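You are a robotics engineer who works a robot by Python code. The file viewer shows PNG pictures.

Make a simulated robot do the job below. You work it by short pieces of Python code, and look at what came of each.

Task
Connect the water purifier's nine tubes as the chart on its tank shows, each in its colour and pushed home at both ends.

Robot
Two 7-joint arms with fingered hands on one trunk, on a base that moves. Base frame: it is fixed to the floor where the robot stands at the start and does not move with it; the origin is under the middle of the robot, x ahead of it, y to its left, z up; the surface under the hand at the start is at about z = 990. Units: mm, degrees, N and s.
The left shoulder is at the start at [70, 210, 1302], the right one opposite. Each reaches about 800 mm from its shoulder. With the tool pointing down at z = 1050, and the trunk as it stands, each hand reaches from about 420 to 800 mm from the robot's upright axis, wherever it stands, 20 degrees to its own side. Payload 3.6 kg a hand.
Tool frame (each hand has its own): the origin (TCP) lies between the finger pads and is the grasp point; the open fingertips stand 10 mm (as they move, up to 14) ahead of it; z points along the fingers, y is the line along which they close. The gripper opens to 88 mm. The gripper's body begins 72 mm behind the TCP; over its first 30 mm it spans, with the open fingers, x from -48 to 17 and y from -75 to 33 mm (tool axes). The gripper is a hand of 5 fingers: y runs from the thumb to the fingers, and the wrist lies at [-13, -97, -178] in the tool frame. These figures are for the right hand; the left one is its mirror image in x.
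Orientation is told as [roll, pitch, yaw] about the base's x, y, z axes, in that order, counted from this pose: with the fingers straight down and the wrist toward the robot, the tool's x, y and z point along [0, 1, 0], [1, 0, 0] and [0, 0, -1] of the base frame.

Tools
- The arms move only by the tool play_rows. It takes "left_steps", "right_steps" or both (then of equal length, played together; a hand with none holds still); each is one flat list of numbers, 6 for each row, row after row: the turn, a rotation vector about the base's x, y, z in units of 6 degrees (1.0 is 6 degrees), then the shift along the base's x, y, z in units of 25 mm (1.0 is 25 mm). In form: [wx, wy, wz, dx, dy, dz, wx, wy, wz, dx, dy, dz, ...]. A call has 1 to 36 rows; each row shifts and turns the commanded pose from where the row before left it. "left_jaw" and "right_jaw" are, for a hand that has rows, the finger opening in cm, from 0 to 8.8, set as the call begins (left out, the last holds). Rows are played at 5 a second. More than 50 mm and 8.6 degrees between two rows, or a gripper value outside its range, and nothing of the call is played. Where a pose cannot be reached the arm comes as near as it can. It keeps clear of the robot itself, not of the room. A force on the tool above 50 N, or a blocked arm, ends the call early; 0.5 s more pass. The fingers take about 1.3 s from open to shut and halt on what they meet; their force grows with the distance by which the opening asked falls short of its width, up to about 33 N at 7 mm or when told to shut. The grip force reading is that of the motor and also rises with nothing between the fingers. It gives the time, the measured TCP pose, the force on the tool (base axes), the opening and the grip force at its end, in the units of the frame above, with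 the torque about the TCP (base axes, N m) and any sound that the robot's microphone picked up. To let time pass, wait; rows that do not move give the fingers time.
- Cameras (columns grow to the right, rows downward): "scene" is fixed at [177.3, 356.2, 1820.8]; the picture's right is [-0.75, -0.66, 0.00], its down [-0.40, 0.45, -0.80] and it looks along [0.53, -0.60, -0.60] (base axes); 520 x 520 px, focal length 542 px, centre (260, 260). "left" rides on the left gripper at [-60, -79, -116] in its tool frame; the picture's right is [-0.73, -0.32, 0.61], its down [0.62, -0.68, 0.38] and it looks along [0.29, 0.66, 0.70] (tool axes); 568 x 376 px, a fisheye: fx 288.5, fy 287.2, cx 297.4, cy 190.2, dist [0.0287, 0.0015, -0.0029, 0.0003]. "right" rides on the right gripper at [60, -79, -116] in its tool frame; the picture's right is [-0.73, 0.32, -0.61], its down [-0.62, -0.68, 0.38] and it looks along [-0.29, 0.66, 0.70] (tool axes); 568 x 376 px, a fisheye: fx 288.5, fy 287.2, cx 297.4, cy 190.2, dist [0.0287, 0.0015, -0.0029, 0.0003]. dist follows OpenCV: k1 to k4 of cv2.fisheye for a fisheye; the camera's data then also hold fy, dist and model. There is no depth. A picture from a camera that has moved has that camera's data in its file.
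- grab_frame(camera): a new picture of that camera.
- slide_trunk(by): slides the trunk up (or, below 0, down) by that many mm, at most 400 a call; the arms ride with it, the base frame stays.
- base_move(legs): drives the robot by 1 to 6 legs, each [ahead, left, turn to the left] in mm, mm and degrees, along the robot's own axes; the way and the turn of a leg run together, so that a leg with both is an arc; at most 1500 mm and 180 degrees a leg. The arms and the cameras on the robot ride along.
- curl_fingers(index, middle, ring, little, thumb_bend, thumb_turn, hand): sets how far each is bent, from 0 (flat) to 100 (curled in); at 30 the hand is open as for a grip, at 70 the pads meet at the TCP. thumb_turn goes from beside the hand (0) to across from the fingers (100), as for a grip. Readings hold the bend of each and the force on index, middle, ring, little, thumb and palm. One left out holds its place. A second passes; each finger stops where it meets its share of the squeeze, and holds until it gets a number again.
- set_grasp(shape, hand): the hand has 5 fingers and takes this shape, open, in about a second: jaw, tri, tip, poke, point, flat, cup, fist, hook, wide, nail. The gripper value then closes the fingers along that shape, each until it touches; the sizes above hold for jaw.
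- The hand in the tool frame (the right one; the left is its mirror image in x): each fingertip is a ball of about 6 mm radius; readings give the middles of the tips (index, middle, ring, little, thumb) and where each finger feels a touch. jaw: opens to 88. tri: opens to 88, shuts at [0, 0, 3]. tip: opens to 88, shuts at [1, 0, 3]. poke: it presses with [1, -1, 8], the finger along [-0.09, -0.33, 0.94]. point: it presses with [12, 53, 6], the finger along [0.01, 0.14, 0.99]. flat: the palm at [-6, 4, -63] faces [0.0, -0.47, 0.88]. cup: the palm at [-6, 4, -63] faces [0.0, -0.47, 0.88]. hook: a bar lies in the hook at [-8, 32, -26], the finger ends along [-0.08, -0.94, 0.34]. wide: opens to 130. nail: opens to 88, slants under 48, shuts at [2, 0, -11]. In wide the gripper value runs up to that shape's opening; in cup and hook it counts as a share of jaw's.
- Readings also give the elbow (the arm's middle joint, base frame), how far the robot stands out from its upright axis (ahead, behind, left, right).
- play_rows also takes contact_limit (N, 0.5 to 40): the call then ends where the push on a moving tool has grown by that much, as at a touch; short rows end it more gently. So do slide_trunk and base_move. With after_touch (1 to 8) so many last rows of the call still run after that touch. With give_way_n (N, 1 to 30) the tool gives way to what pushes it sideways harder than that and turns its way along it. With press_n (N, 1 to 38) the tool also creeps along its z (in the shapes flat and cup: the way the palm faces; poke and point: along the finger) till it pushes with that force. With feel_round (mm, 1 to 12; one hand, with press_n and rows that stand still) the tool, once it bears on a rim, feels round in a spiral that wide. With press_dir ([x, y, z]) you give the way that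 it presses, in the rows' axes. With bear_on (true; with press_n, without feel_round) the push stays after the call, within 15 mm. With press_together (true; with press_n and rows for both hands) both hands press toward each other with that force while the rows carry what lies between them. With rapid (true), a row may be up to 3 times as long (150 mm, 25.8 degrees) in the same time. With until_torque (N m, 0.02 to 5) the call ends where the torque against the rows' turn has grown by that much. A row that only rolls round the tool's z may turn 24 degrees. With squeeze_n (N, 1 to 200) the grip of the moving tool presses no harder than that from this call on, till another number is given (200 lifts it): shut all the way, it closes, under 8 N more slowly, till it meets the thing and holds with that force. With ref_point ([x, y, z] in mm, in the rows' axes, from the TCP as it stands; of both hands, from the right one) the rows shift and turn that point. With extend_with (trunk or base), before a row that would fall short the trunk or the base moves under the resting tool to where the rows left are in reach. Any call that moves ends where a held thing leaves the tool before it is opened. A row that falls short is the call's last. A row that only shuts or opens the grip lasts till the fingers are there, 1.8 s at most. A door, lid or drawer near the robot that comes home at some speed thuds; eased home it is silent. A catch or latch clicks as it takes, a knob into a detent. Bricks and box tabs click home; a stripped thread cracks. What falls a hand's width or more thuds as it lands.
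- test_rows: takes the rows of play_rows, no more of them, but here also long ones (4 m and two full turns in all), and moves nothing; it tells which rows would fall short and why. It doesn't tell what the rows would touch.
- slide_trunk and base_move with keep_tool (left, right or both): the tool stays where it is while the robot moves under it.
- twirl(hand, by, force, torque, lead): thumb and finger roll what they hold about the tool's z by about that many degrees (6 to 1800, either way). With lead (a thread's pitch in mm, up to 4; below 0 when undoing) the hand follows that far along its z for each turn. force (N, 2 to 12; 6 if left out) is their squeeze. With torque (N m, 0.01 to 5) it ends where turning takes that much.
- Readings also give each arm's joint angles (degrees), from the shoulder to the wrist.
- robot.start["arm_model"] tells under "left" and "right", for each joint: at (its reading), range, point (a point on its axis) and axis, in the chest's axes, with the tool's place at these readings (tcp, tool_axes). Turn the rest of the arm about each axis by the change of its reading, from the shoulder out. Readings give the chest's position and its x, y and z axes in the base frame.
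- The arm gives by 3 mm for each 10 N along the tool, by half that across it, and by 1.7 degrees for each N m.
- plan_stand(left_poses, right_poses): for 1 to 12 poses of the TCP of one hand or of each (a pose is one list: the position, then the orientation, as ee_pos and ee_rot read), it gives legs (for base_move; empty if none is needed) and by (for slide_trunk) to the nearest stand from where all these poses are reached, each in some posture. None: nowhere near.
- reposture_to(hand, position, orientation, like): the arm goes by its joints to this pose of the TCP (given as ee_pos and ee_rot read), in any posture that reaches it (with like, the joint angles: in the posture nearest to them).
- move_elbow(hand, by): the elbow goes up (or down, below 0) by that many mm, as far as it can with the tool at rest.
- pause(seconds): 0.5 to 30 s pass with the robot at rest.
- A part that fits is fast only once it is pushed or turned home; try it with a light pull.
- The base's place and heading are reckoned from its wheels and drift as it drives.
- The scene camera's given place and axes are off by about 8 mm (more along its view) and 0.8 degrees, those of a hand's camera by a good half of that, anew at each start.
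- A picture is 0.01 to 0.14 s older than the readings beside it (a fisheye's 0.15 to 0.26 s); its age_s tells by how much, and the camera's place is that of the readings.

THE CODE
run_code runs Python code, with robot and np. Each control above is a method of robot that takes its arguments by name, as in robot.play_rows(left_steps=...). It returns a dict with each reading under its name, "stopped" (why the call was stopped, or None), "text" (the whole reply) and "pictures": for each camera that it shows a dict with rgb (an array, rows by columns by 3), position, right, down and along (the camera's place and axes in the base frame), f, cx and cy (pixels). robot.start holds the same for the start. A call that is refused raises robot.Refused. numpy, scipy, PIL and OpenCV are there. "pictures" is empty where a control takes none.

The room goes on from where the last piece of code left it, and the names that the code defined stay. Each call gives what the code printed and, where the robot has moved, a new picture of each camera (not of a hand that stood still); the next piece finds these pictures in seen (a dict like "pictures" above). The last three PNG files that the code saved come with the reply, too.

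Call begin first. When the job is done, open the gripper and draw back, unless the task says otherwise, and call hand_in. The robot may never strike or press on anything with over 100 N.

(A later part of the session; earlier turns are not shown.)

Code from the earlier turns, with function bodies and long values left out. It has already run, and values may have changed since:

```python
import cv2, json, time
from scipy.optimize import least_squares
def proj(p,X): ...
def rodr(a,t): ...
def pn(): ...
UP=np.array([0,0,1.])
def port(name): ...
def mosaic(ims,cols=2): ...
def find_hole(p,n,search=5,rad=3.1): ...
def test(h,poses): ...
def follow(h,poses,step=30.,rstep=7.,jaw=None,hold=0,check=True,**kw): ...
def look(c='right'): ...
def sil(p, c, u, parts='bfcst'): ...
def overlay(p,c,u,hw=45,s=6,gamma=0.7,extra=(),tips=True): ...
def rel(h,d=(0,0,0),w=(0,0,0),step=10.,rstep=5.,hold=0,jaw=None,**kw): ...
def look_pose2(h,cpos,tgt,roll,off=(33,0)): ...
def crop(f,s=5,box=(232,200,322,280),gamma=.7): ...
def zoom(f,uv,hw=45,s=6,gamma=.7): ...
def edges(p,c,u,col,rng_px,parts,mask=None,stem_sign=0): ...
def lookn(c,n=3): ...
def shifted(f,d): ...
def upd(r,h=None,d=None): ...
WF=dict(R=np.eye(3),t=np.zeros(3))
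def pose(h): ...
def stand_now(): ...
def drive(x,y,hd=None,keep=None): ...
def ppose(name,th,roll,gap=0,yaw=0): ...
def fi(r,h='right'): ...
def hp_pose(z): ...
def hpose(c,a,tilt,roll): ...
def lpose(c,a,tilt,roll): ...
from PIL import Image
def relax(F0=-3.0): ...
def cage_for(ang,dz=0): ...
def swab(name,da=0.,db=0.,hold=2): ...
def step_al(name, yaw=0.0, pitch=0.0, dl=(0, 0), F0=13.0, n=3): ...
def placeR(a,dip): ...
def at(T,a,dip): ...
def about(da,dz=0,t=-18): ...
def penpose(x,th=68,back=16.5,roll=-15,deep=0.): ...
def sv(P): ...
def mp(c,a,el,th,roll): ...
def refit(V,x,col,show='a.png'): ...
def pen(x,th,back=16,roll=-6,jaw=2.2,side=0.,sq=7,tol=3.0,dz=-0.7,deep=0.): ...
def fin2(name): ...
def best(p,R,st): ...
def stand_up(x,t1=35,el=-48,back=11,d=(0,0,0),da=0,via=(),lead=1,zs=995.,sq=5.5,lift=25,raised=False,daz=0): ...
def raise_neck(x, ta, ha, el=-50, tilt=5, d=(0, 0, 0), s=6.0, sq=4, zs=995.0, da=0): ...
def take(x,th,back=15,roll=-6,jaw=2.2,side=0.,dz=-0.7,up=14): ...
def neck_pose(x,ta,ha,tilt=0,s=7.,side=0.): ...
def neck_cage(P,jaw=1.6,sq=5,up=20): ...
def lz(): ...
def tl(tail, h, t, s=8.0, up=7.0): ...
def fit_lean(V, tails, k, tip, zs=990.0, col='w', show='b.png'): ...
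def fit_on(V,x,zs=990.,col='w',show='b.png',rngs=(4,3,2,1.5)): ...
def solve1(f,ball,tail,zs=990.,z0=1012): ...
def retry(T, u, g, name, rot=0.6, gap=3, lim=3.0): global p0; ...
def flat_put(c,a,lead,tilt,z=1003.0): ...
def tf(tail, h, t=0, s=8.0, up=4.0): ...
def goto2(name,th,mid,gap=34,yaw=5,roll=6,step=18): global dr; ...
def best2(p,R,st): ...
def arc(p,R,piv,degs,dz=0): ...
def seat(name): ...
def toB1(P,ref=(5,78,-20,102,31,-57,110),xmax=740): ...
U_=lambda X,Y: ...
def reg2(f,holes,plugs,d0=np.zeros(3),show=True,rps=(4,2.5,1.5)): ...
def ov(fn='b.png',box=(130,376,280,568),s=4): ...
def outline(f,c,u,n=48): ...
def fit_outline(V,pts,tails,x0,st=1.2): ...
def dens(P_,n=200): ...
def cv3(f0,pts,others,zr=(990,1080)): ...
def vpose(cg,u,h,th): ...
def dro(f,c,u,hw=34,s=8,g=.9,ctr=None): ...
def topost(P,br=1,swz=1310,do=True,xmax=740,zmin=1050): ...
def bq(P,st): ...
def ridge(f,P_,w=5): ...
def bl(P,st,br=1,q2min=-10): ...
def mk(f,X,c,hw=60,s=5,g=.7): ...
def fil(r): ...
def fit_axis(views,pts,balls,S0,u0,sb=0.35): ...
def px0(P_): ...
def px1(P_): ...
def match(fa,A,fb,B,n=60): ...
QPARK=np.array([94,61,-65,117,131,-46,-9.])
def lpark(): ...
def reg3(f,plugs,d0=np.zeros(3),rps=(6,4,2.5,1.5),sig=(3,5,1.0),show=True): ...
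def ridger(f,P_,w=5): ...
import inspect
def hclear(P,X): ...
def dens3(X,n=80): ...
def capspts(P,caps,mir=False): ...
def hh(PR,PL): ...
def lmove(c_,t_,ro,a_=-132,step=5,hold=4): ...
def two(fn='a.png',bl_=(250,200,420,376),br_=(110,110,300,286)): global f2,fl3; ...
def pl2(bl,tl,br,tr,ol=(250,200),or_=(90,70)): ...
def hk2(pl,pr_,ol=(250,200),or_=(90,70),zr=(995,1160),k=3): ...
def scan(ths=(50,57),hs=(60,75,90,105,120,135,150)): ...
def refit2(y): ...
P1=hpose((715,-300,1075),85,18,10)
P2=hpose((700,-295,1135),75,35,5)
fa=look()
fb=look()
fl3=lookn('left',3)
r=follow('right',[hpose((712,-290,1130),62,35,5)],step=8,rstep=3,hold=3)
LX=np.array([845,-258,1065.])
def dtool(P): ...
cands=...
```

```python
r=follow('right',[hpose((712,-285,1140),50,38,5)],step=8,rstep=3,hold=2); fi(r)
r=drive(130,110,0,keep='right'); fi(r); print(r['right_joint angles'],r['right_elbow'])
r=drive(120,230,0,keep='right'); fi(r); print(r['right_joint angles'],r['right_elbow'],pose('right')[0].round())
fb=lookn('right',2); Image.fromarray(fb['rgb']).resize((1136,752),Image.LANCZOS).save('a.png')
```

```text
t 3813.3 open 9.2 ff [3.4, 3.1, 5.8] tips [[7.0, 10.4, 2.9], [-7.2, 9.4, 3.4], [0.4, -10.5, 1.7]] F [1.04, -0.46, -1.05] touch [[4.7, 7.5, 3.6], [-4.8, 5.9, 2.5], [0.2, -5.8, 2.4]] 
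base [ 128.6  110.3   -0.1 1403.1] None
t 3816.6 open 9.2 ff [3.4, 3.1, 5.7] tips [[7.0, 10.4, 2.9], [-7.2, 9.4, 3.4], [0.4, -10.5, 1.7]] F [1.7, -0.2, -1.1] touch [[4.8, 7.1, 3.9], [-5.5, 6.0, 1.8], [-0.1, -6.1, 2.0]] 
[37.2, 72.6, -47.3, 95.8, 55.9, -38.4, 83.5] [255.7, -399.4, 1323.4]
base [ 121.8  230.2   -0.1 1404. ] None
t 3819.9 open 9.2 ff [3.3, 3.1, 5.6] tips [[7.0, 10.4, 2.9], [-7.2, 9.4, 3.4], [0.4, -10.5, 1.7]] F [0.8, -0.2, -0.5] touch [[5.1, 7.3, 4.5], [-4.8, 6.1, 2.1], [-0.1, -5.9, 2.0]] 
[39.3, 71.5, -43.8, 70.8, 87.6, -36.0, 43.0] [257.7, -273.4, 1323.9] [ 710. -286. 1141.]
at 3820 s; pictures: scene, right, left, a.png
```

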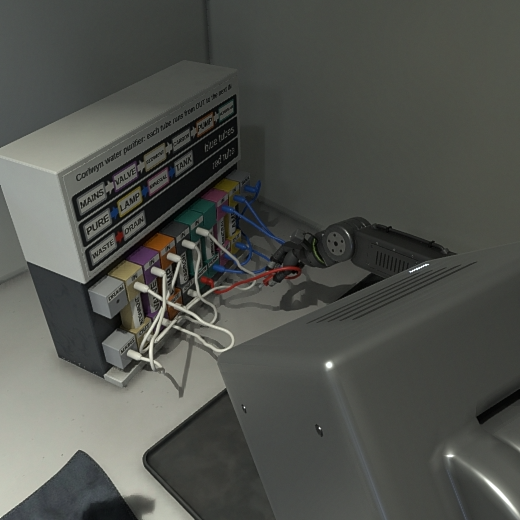

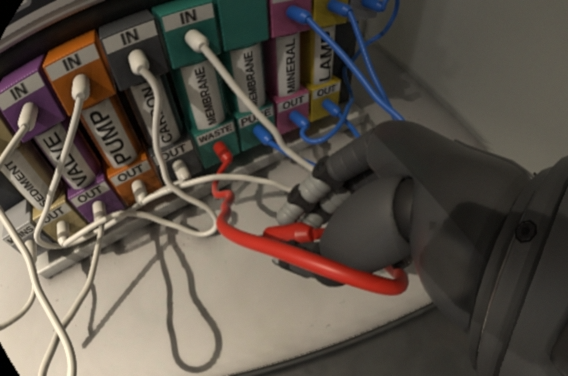

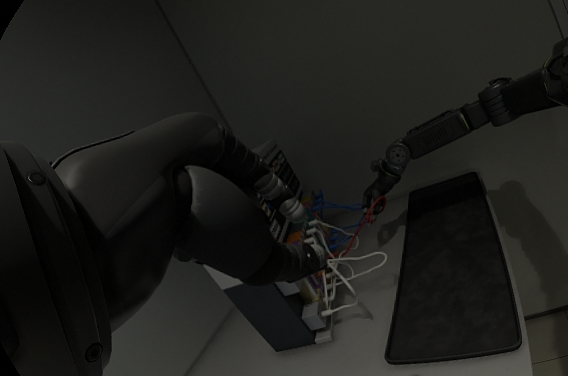

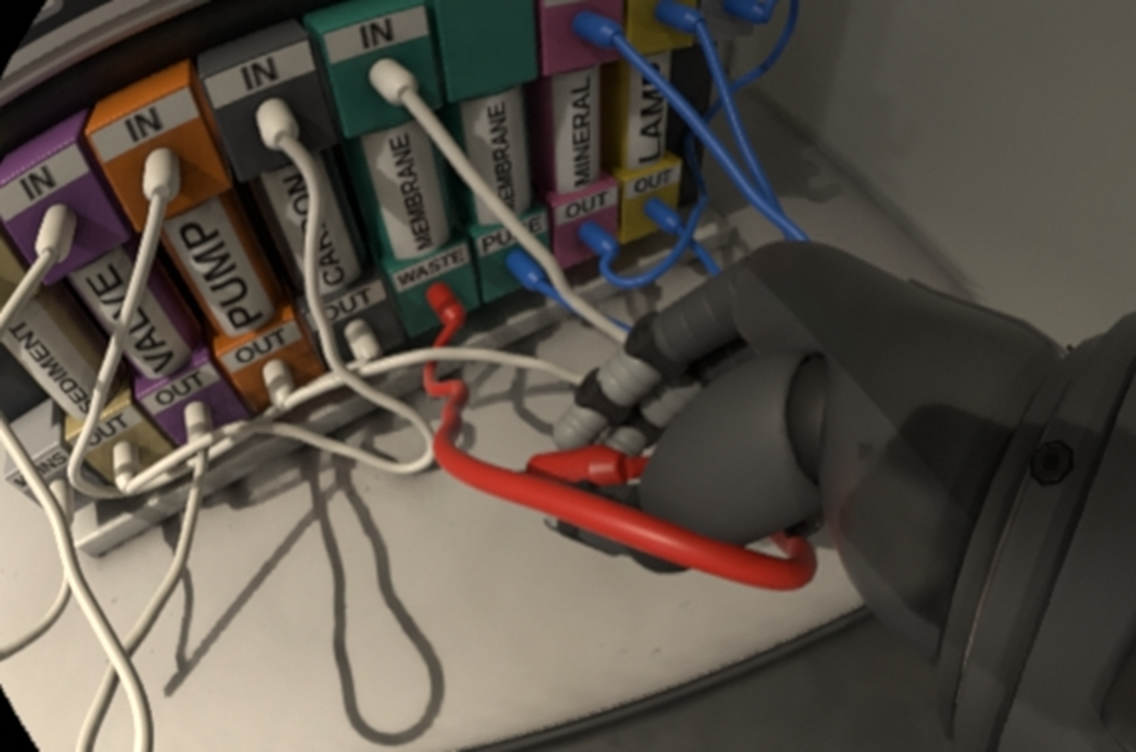

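```python
def cs(Ps,step=8,rstep=3,fmax=3.0,fn='a.png'):
    F_=[]
    for P in Ps:
        r=follow('right',[P],step=step,rstep=rstep,hold=3); ff=r['right_finger forces']; F=np.array(r['right_mean force']); print(dtool(P),'F',F.round(1),'ff',[ff[i] for i in (0,1,4)],'op',r['right_opening'],'q',np.round(r['right_joint angles']).astype(int).tolist()); F_.append(look())
        if np.linalg.norm(F)>fmax or min(ff[0],ff[1])<1.2: print('stop'); break
    Image.fromarray(mosaic([f['rgb'] for f in F_],2)).save(fn); return F_
F_=cs([hpose((715,-285,1155),25,45,8),hpose((715,-285,1175),0,50,12),hpose((705,-285,1185),-12,62,15),hpose((692,-285,1195),-15,72,15)])
```

```text
([0.19, 0.26, 0.95], 163) F [-0.2 -0.2 -0.2] ff [3.3, 3.2, 5.4] op 9.4 q [35, 75, -42, 86, 48, -39, 106]
([-0.02, -0.02, 1.0], 175) F [ 0.2  0.1 -0.1] ff [3.3, 3.3, 5.5] op 9.4 q [34, 70, -39, 94, 28, -61, 141]
([-0.28, -0.12, 0.95], 189) F [-0.3 -0.1 -0.2] ff [3.2, 3.3, 5.2] op 9.4 q [29, 68, -36, 99, 13, -70, 165]
([-0.45, -0.15, 0.88], 205) F [-0.  -0.3 -0.1] ff [3.1, 3.3, 5.2] op 9.4 q [18, 63, -24, 103, -1, -75, 173]
at 3830 s; pictures: scene, right, a.png
```

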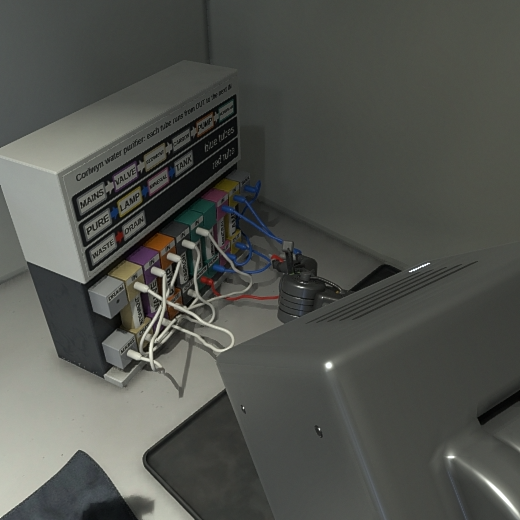

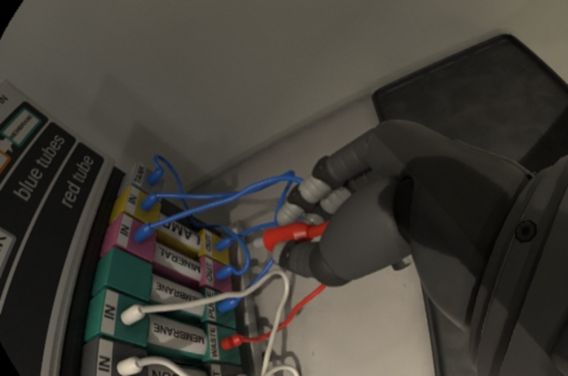

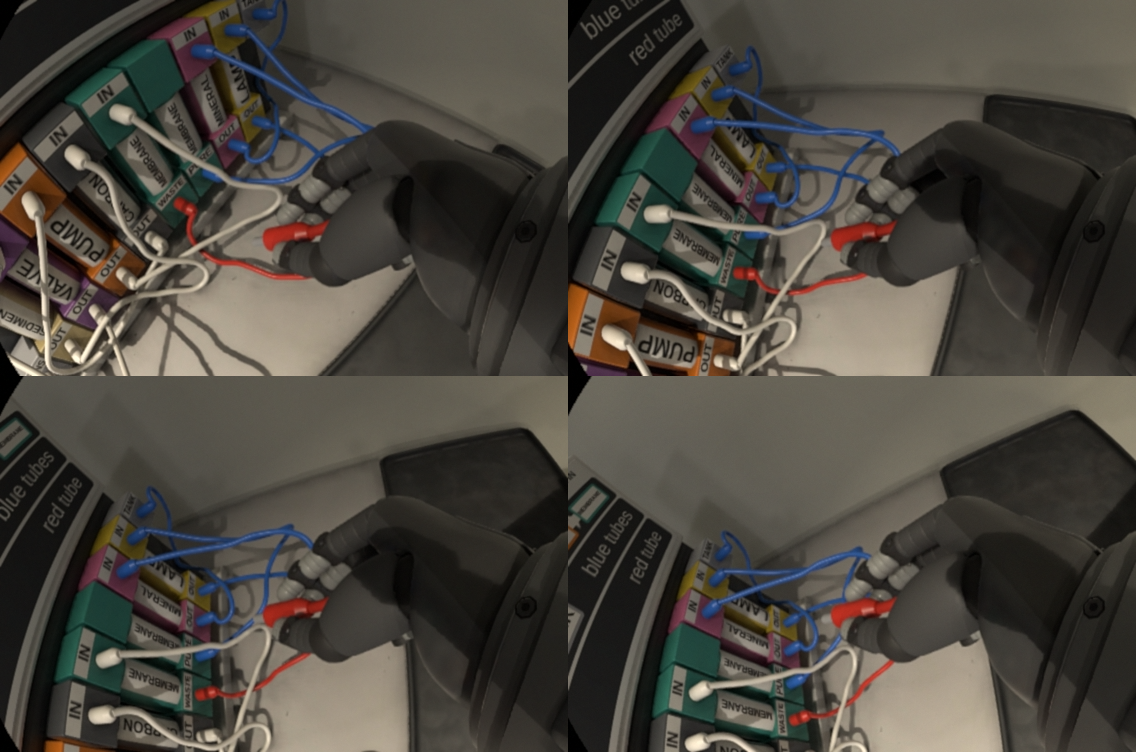

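```python
F_=cs([hpose((690,-270,1200),13,62,10)])
r=upd(robot.move_elbow(hand='right',by=-60)); fi(r); print(r['right_joint angles'],r['right_elbow'])
fl3=lookn('left',4); Image.fromarray(crop(fl3,6,(290,150,470,340),.75)).save('b.png')
sc=robot.grab_frame(camera='scene')['pictures']['scene']; Image.fromarray(crop(sc,5,(90,200,330,420),.8)).save('c.png')
```

```text
([-0.2, 0.22, 0.95], 209) F [ 0.2  0.2 -0.3] ff [3.2, 3.3, 5.2] op 9.4 q [0, 74, -8, 104, 20, -45, 145]
t 3833.5 open 9.4 ff [3.3, 3.3, 5.1] tips [[7.0, 10.4, 2.9], [-7.2, 9.4, 3.4], [0.4, -10.5, 1.7]] F [0.3, 0.4, -1.0] touch [[4.6, 5.2, 3.5], [-5.3, 6.0, 1.9], [1.0, -6.3, 2.5]] 
[-0.9, 60.9, 4.7, 103.6, 22.4, -50.0, 126.5] [193.1, -257.4, 1255.4]
at 3833 s; pictures: scene, right, a.png, b.png, c.png
```

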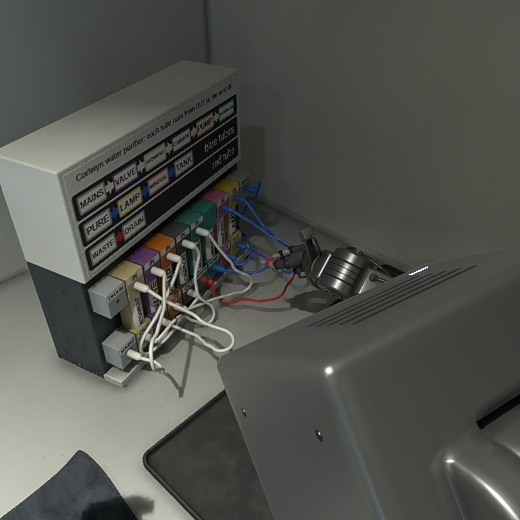

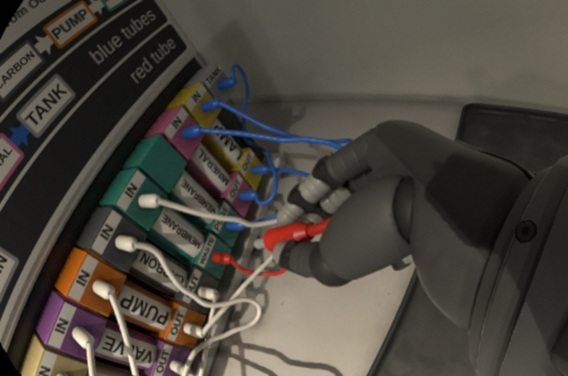

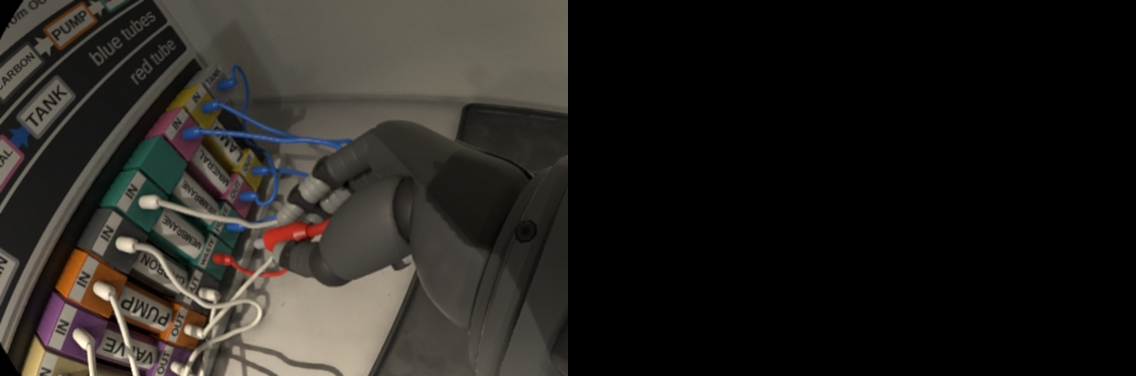

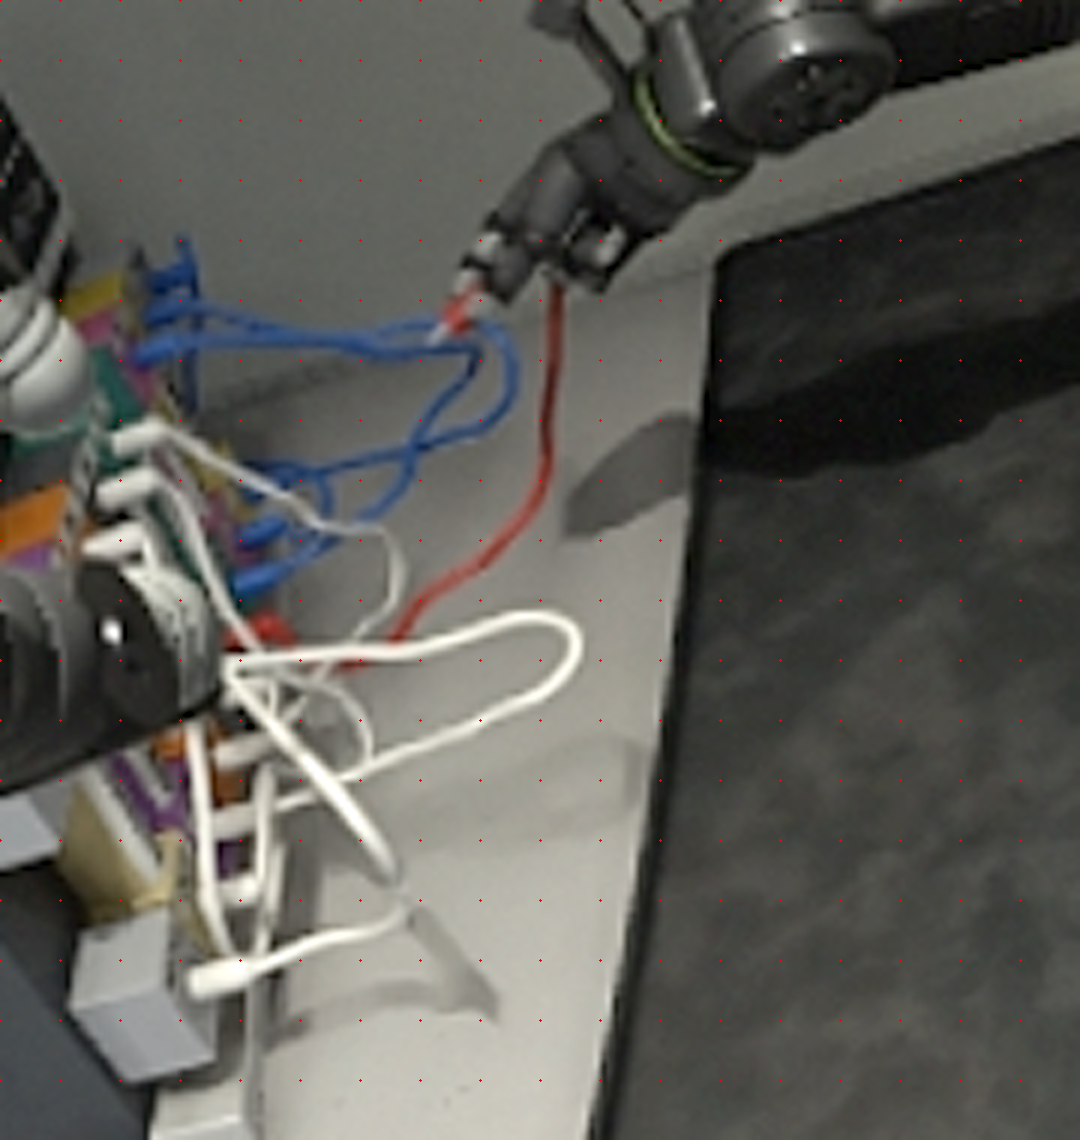

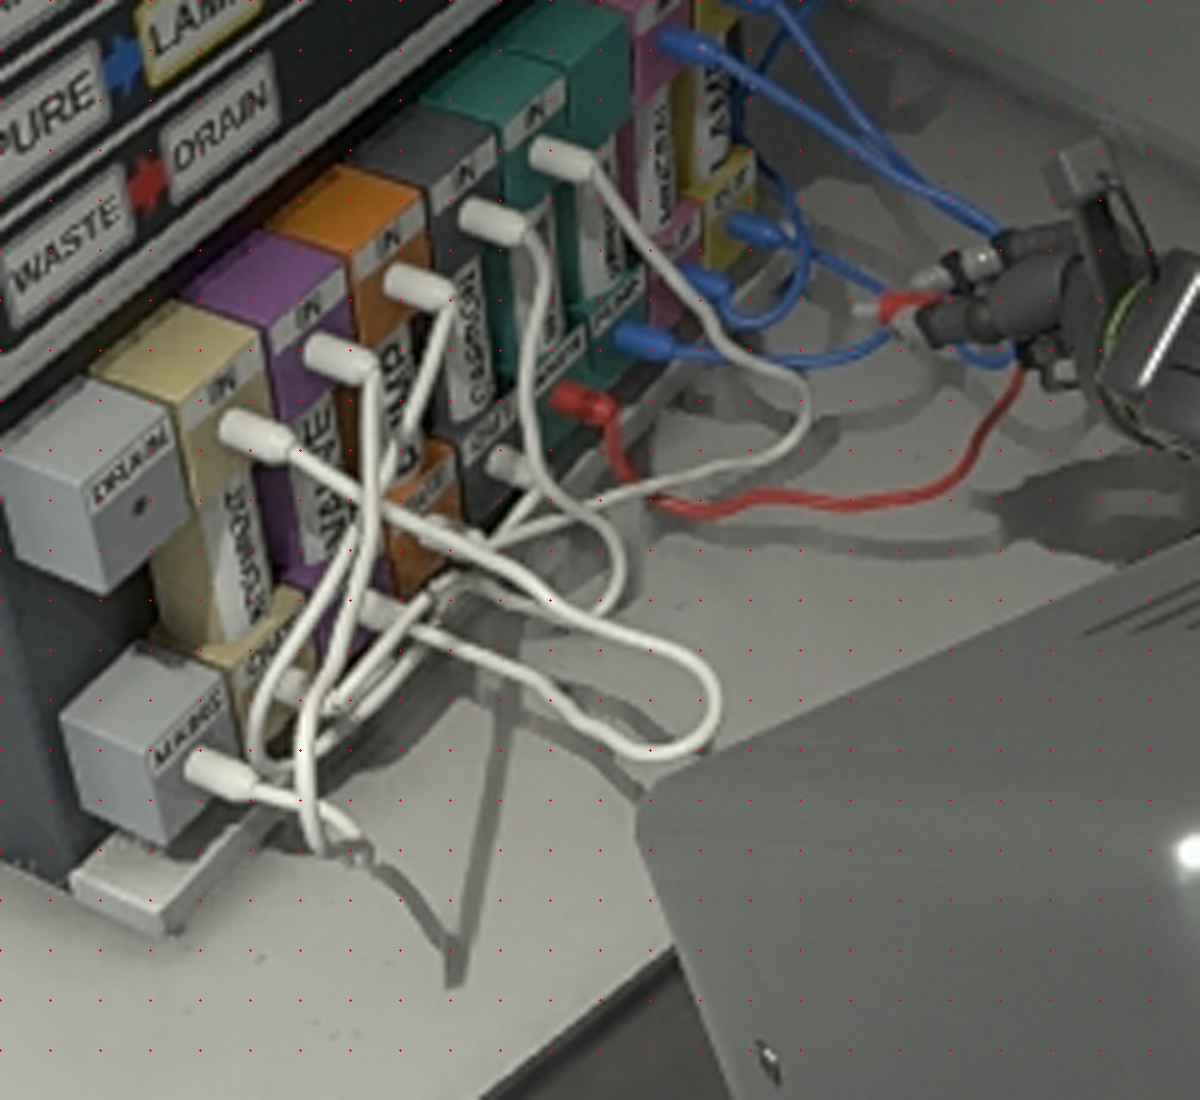

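```python
PF=ppose('U0',60,6,30,5); print(PF[0].round())
Ps=[hpose((725,-225,1285),13,62,10),hpose((738,-125,1295),13,62,8),hpose((752,-50,1262),10,62,6),ppose('U0',60,6,45,5),ppose('U0',60,6,0,0)]
for st in [(120,230,0,1404),(120,330,0,1404),(150,400,0,1404),(180,400,0,1404),(150,400,0,1435),(180,420,0,1435),(200,400,0,1435),(150,450,0,1435)]:
    print(st,[bq(P,st)[0] for P in Ps],bq(Ps[-1],st)[1])
print([dtool(P) for P in Ps])
```

```text
[ 793.  -27. 1190.]
(120, 230, 0, 1404) [25, 10, 3, 9, 13] [35, 13, -16, 87, -19, -68, 117]
(120, 330, 0, 1404) [41, 26, 12, 16, 21] [57, 49, -64, 84, 11, -60, 151]
(150, 400, 0, 1404) [46, 34, 20, 20, 28] [46, 57, -50, 87, 13, -53, 143]
(180, 400, 0, 1404) [45, 33, 19, 18, 25] [40, 61, -46, 95, 12, -56, 145]
(150, 400, 0, 1435) [53, 36, 22, 24, 30] [36, 50, -37, 84, 7, -51, 137]
(180, 420, 0, 1435) [51, 37, 24, 23, 30] [27, 54, -29, 90, 8, -51, 136]
(200, 400, 0, 1435) [-50, 32, 20, 21, 26] [24, 56, -29, 97, 6, -55, 140]
(150, 450, 0, 1435) [59, 44, 29, 29, 37] [38, 54, -38, 77, 12, -44, 135]
[([-0.51, 0.38, 0.77], 255), ([-0.51, 0.64, 0.57], 288), ([-0.42, 0.79, 0.44], 303), ([-0.26, 0.92, 0.3], 269), ([-0.38, 0.92, 0.09], 270)]
at 3833 s; pictures: none, as the robot has not moved
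```

```python
F_=cs([Ps[0]])
r=drive(150,350,0,keep='right'); fi(r); print(r['right_joint angles'])
F_=cs([Ps[1]])
r=drive(170,430,0,keep='right'); fi(r); print(r['right_joint angles'])
r=upd(robot.slide_trunk(by=25,keep_tool='right')); fi(r); print(r['right_joint angles'],stand_now())
fl3=lookn('left',4); Image.fromarray(fl3['rgb']).resize((1136,752),Image.LANCZOS).save('b.png')
```

```text
([-0.51, 0.38, 0.77], 255) F [ 0.3  0.  -0.4] ff [3.2, 3.4, 5.2] op 9.4 q [22, 60, -6, 106, 25, -66, 124]
base [ 146.7  348.6    0.4 1403.3] None
t 3840.1 open 9.4 ff [3.2, 3.3, 5.2] tips [[7.0, 10.4, 2.9], [-7.2, 9.4, 3.4], [0.4, -10.5, 1.7]] F [-0.2, -0.9, -0.6] touch [[5.0, 6.2, 3.5], [-4.5, 6.5, 1.6], [-0.2, -6.2, 2.3]] 
[6.5, 69.3, 9.4, 92.5, 42.3, -49.4, 110.5]
([-0.51, 0.64, 0.57], 288) F [-0.3  0.  -0.6] ff [3.1, 3.4, 5.2] op 9.4 q [17, 63, -1, 108, 28, -65, 123]
base [ 173.8  430.6   -0.8 1403.2] None
t 3846.1 open 9.4 ff [3.2, 3.4, 5.3] tips [[7.0, 10.4, 2.9], [-7.2, 9.4, 3.4], [0.4, -10.5, 1.7]] F [0.7, -0.3, 0.0] touch [[5.2, 6.1, 3.9], [-5.3, 7.0, 1.4], [0.3, -5.9, 2.0]] 
[3.9, 68.5, 12.7, 99.6, 38.0, -54.1, 113.9]
t 3846.8 open 9.4 ff [3.2, 3.5, 5.2] tips [[7.0, 10.4, 2.9], [-7.2, 9.4, 3.4], [0.4, -10.5, 1.7]] F [-0.4, -0.2, -1.5] touch [[5.7, 6.0, 5.0], [-4.4, 7.2, 1.7], [0.1, -6.3, 2.3]] 
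[3.9, 68.4, 12.6, 99.6, 38.0, -54.2, 113.9] [ 173.74  430.46   -0.76 1403.2 ]
at 3847 s; pictures: scene, right, left, a.png, b.png
```

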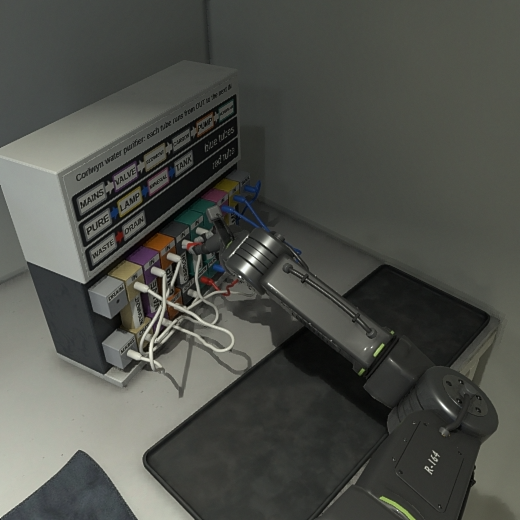

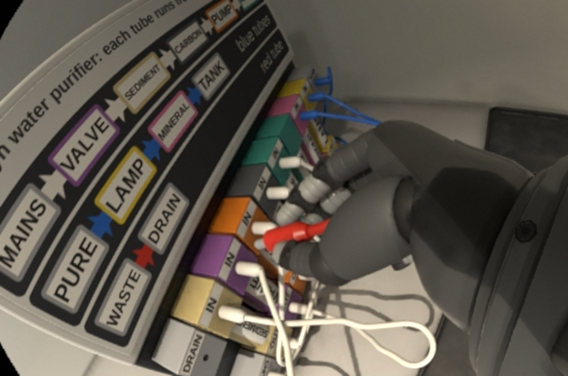

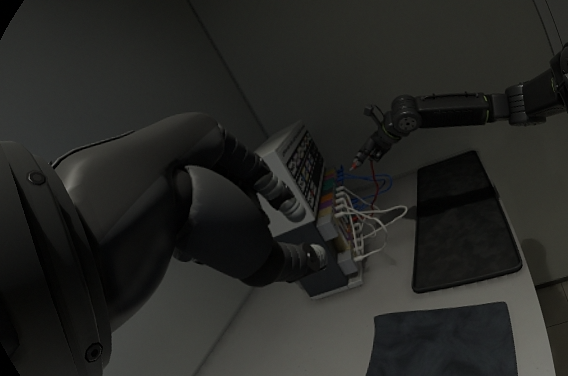

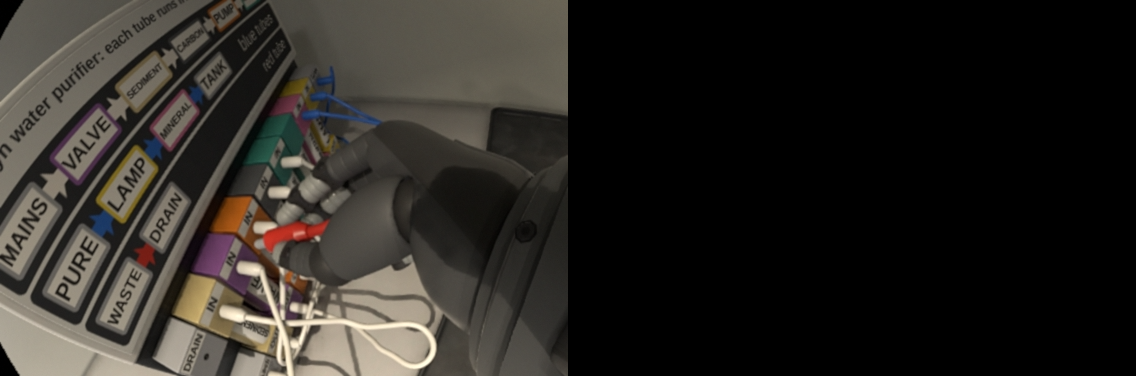

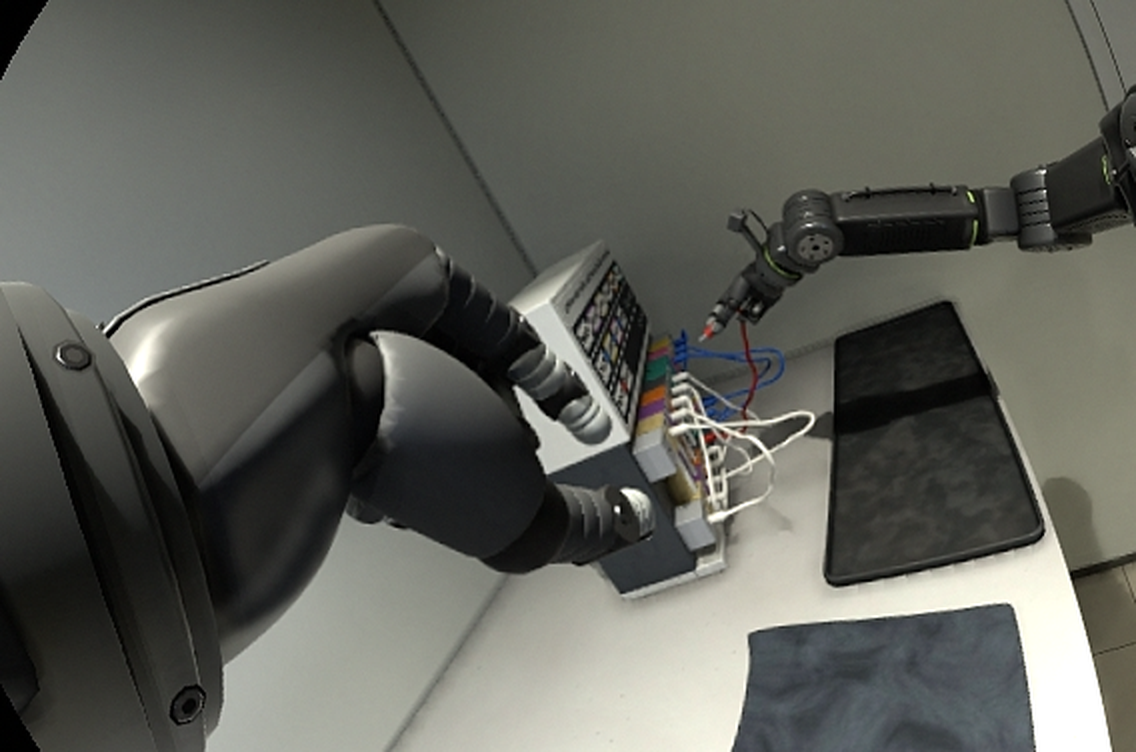

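```python
print(r['text'][:300])
f=lookn('right',3)
im=cv2.resize(f['rgb'][140:376,150:400],None,fx=4,fy=4,interpolation=cv2.INTER_CUBIC)
for n in ['U0','U1','U2','U3','U4','U5']:
    for X in (port(n),port(n)-28*pn()):
        t=(proj(f,X)[0]-[149.5,139.5])*4-.5; cv2.circle(im,(int(t[0]),int(t[1])),3,(255,0,255),-1)
Image.fromarray(im).save('a.png')
print(WF)
```

```text
time: 3846.8
left_ee_pos: [592.2, 473.4, 1467.6]
left_ee_rot: [-17.4, -33.3, -66.3]
left_wrist_force: [-0.1, 0.4, -0.6]
left_moment: [0.0, 0.04, -0.03]
left_opening: 16.1
left_grasp_force: 0.1
left_shape: tip
left_bend: [61.0, 93.0, 95.0, 96.0, 62.0, 100.0]
left_finger forces: [0.0, 0.0, 0.1, 0.1, 0
{'R': array([[ 1.  , -0.03,  0.  ],
       [ 0.03,  1.  ,  0.  ],
       [ 0.  ,  0.  ,  1.  ]]), 't': array([14.67,  2.22,  0.  ])}
at 3847 s; pictures: a.png
```

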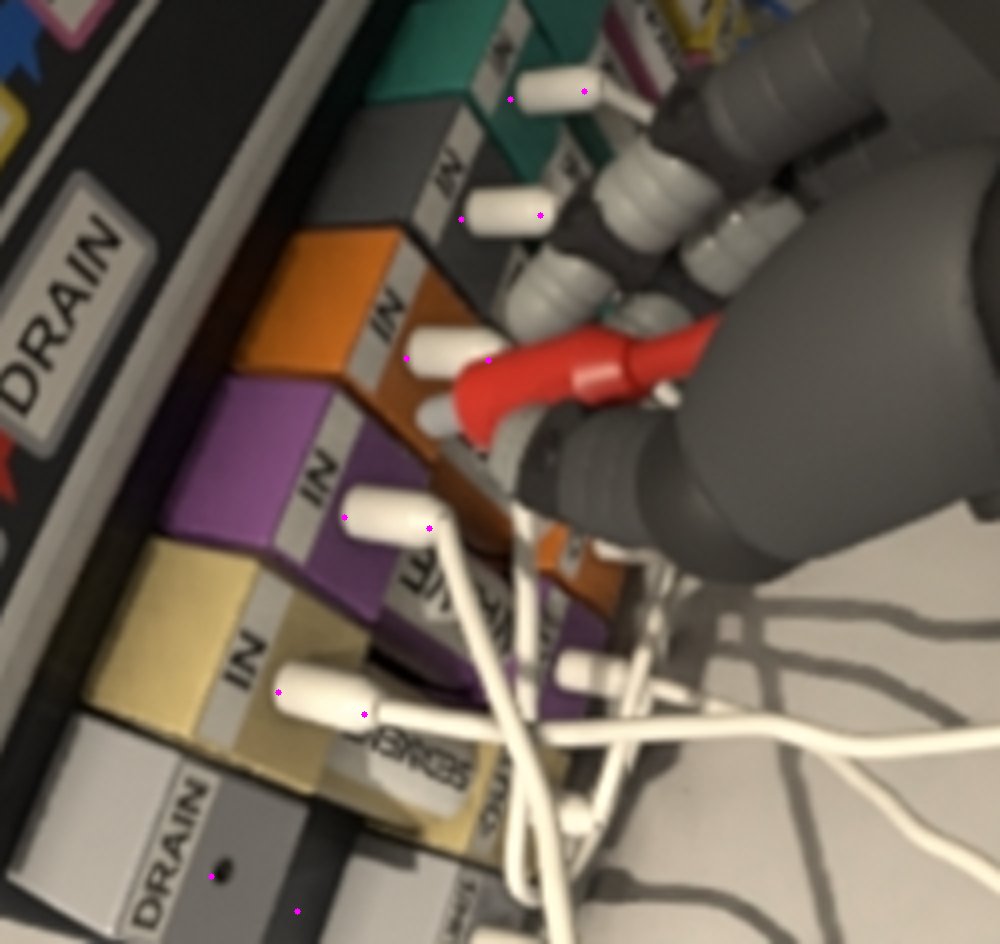

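```python
hole=np.array([222,870])/4+[149.6,139.6]
plugs={'U1':'w','U2':'w','U4':'w','U5':'w'}
y=np.zeros(4); S_=lambda y:shifted(f,np.r_[y[:3],0,0,y[3]])
y[:3]=least_squares(lambda z:np.r_[(proj(S_(np.r_[z,0]),port('U0'))[0]-hole)/0.3,z/[5,5,1]],np.zeros(3)).x; print(y.round(1))
for rp in (5,3,2,1.5):
    g=S_(y); E={n:edges(g,port(n),pn(),c_,rp,'b') for n,c_ in plugs.items()}
    def res(z):
        g=S_(z); o=list((proj(g,port('U0'))[0]-hole)/0.3)+list(z/[6,6,1.2,1.5])
        for n in E:
            uv=proj(g,sil(g,port(n),pn(),'b')[0]); o+=[w*(uv[i]-m)@nn/0.9 for i,m,nn,w in E[n]]
        for n,px in (('U5',(600,88)),('U4',(556,212))): o+=[(proj(g,port(n)-28*pn())[0][0]-(px[0]/4+149.6))/1.0]
        return np.array(o)
    s=least_squares(res,y,loss='soft_l1'); y=s.x
print(y.round(2),s.cost); g=S_(y)
Image.fromarray(mosaic([overlay(g,port(n),pn(),hw=24,s=6,tips=False) for n in plugs],4)).save('c.png')
```

```text
[1.7 3.1 0.1 0. ]
[2.29 0.74 0.22 0.61] 4.05534430006135
at 3847 s; pictures: c.png
```

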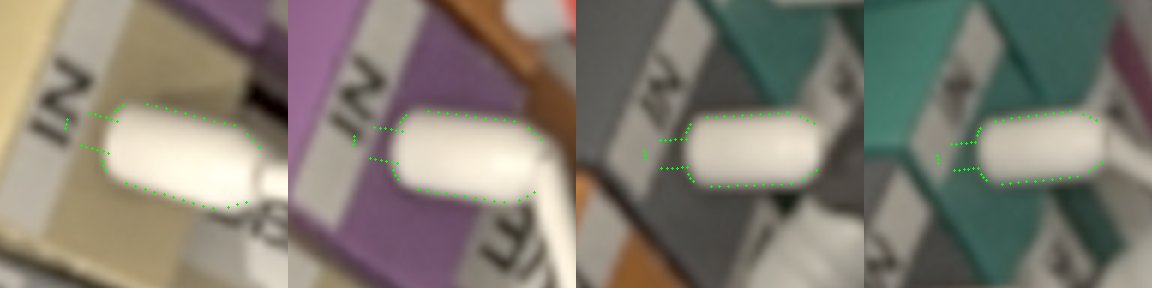

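```python
dR=rodr(UP,np.radians(y[3])); pc=np.array(f['position'])
WF['t']=dR@(WF['t']-pc)+pc+np.r_[y[:2],0]; WF['R']=dR@WF['R']
F_=cs([hpose((748,-55,1268),10,62,6),hpose((752,-15,1225),9,61,6),ppose('U0',60,6,35,5)],step=7)
fl3=lookn('left',4); Image.fromarray(crop(fl3,6,(290,110,450,290),.8)).save('b.png')
sc=robot.grab_frame(camera='scene')['pictures']['scene']; Image.fromarray(crop(sc,5,(70,200,310,420),.8)).save('c.png')
```

```text
([-0.43, 0.78, 0.46], 304) F [ 0.  -0.3 -0.5] ff [3.3, 3.5, 5.2] op 9.4 q [11, 61, 1, 109, 20, -64, 125]
([-0.29, 0.88, 0.37], 307) F [ 0.4 -0.5  0. ] ff [3.3, 3.6, 5.2] op 9.4 q [11, 54, -5, 111, 10, -67, 129]
([-0.28, 0.92, 0.27], 268) F [ 0.2 -0.6 -0.1] ff [3.3, 3.4, 5.2] op 9.4 q [19, 49, -11, 99, 6, -61, 128]
at 3854 s; pictures: scene, right, a.png, b.png, c.png
```

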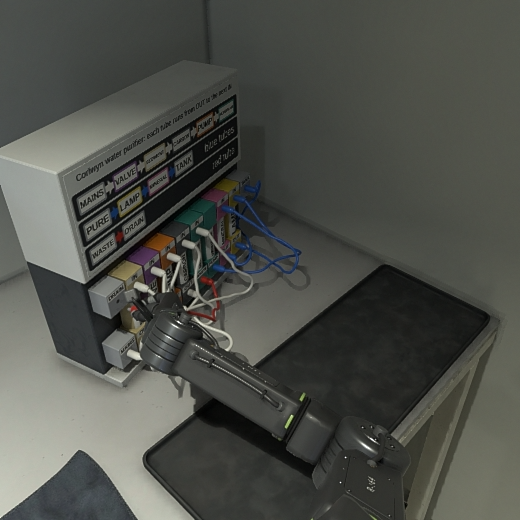

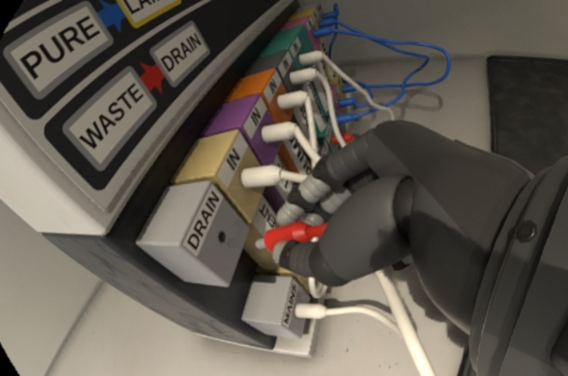

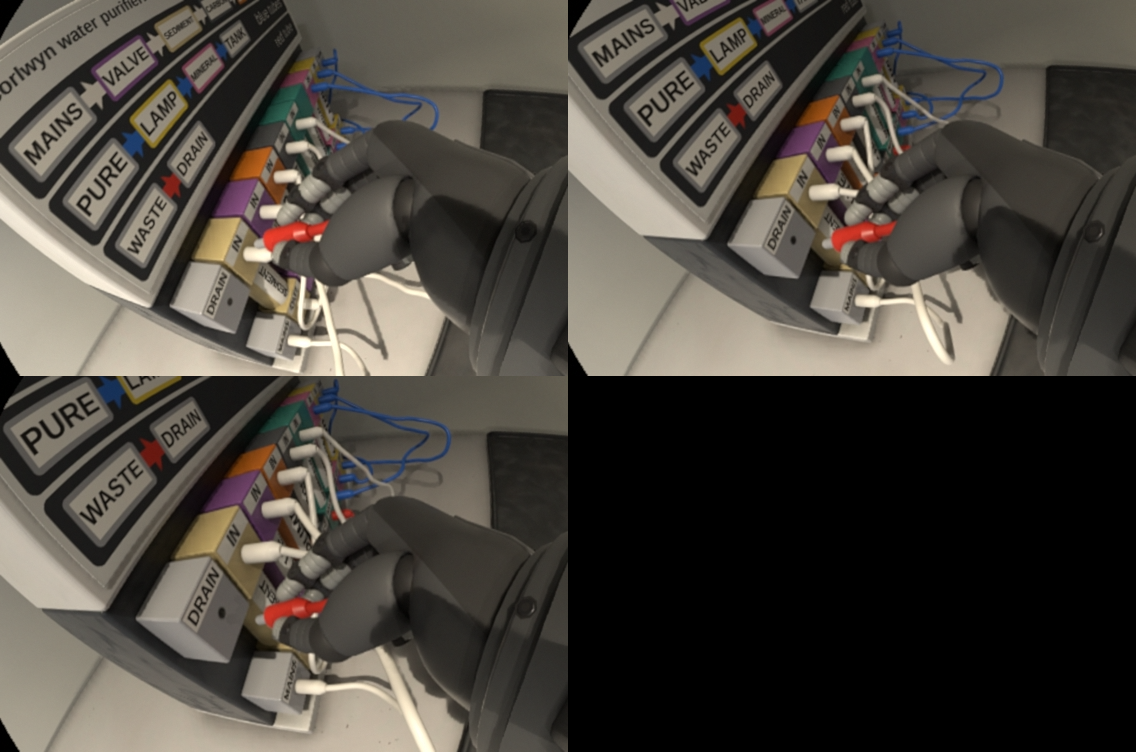

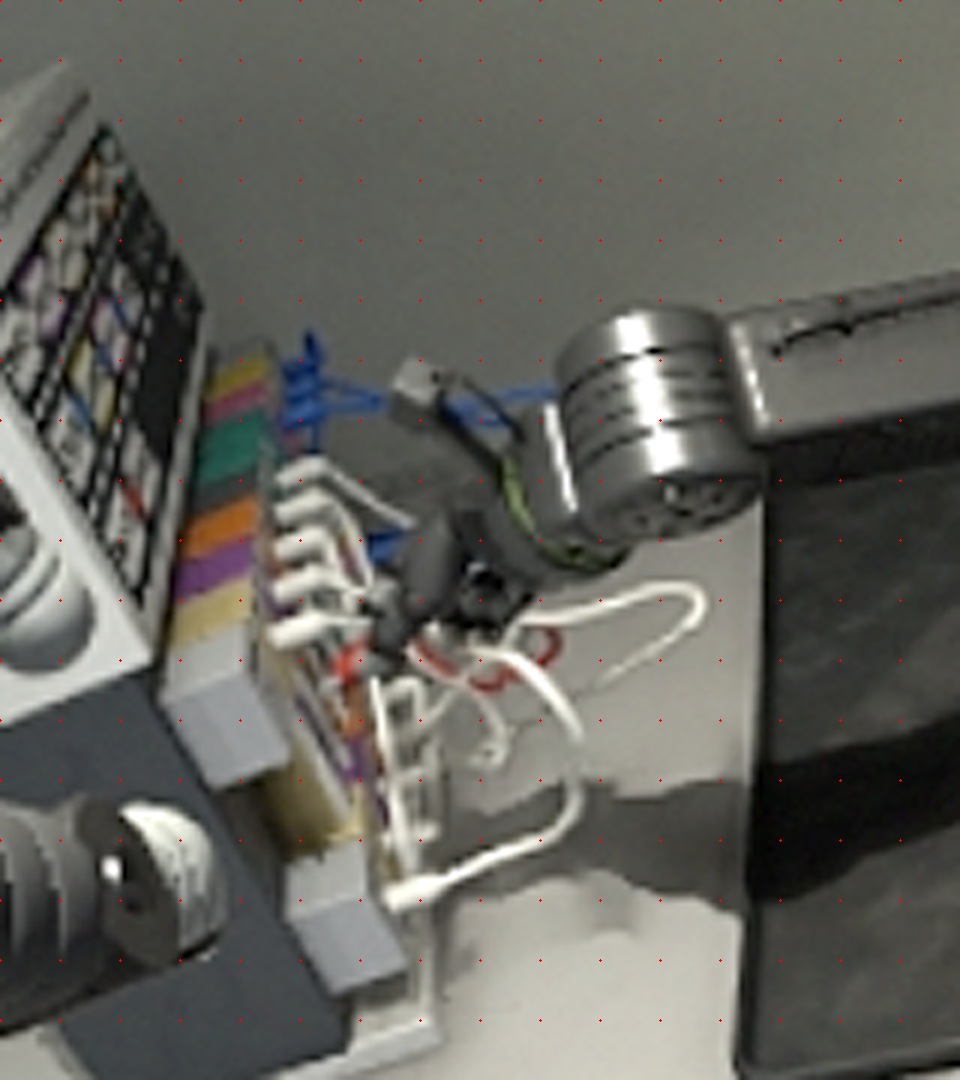

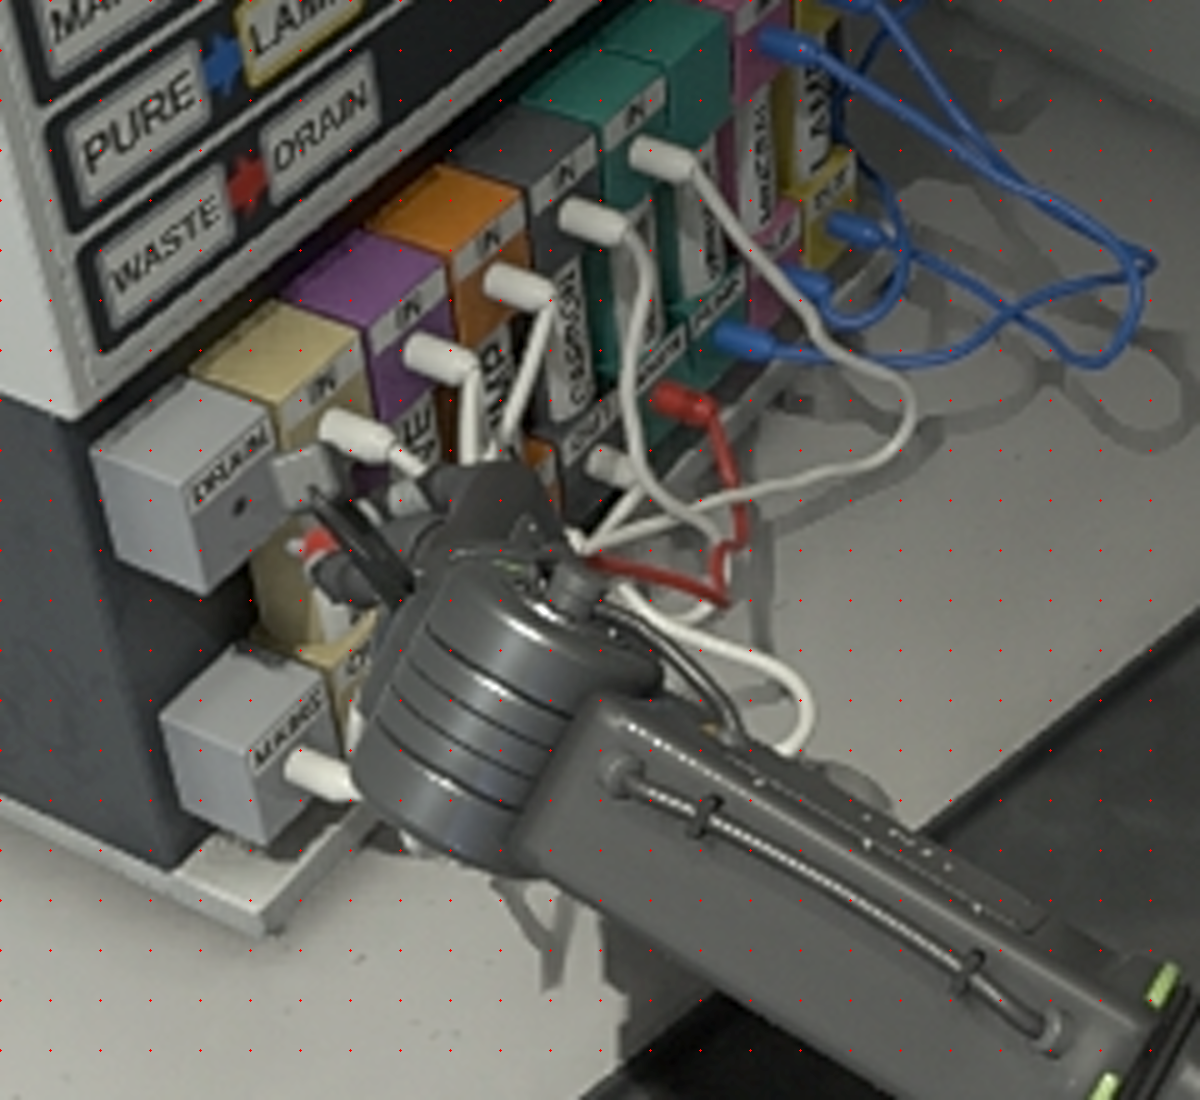

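```python
f=lookn('right',4); h=find_hole(f,'U0',7); print(h)
g,d=reg2(f,{'U0':h[2]},{'U1':'w','U2':'w','L0':'w','U3':'w'}); dr=d
Image.fromarray(zoom(f,(280,237),36,14,.8)).save('a.png'); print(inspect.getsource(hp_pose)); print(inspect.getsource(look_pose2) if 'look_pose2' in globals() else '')
```

```text
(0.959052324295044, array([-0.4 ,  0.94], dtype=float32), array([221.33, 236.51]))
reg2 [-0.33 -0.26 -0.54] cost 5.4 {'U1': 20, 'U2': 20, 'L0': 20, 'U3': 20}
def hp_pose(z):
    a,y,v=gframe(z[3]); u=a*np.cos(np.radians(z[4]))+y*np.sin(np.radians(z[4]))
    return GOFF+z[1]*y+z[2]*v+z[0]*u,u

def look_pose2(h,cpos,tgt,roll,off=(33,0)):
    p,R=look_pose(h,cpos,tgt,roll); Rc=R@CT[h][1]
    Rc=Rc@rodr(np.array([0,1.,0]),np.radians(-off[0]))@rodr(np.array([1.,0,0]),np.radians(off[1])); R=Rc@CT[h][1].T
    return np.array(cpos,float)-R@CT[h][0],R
at 3854 s; pictures: c.png, a.png
```

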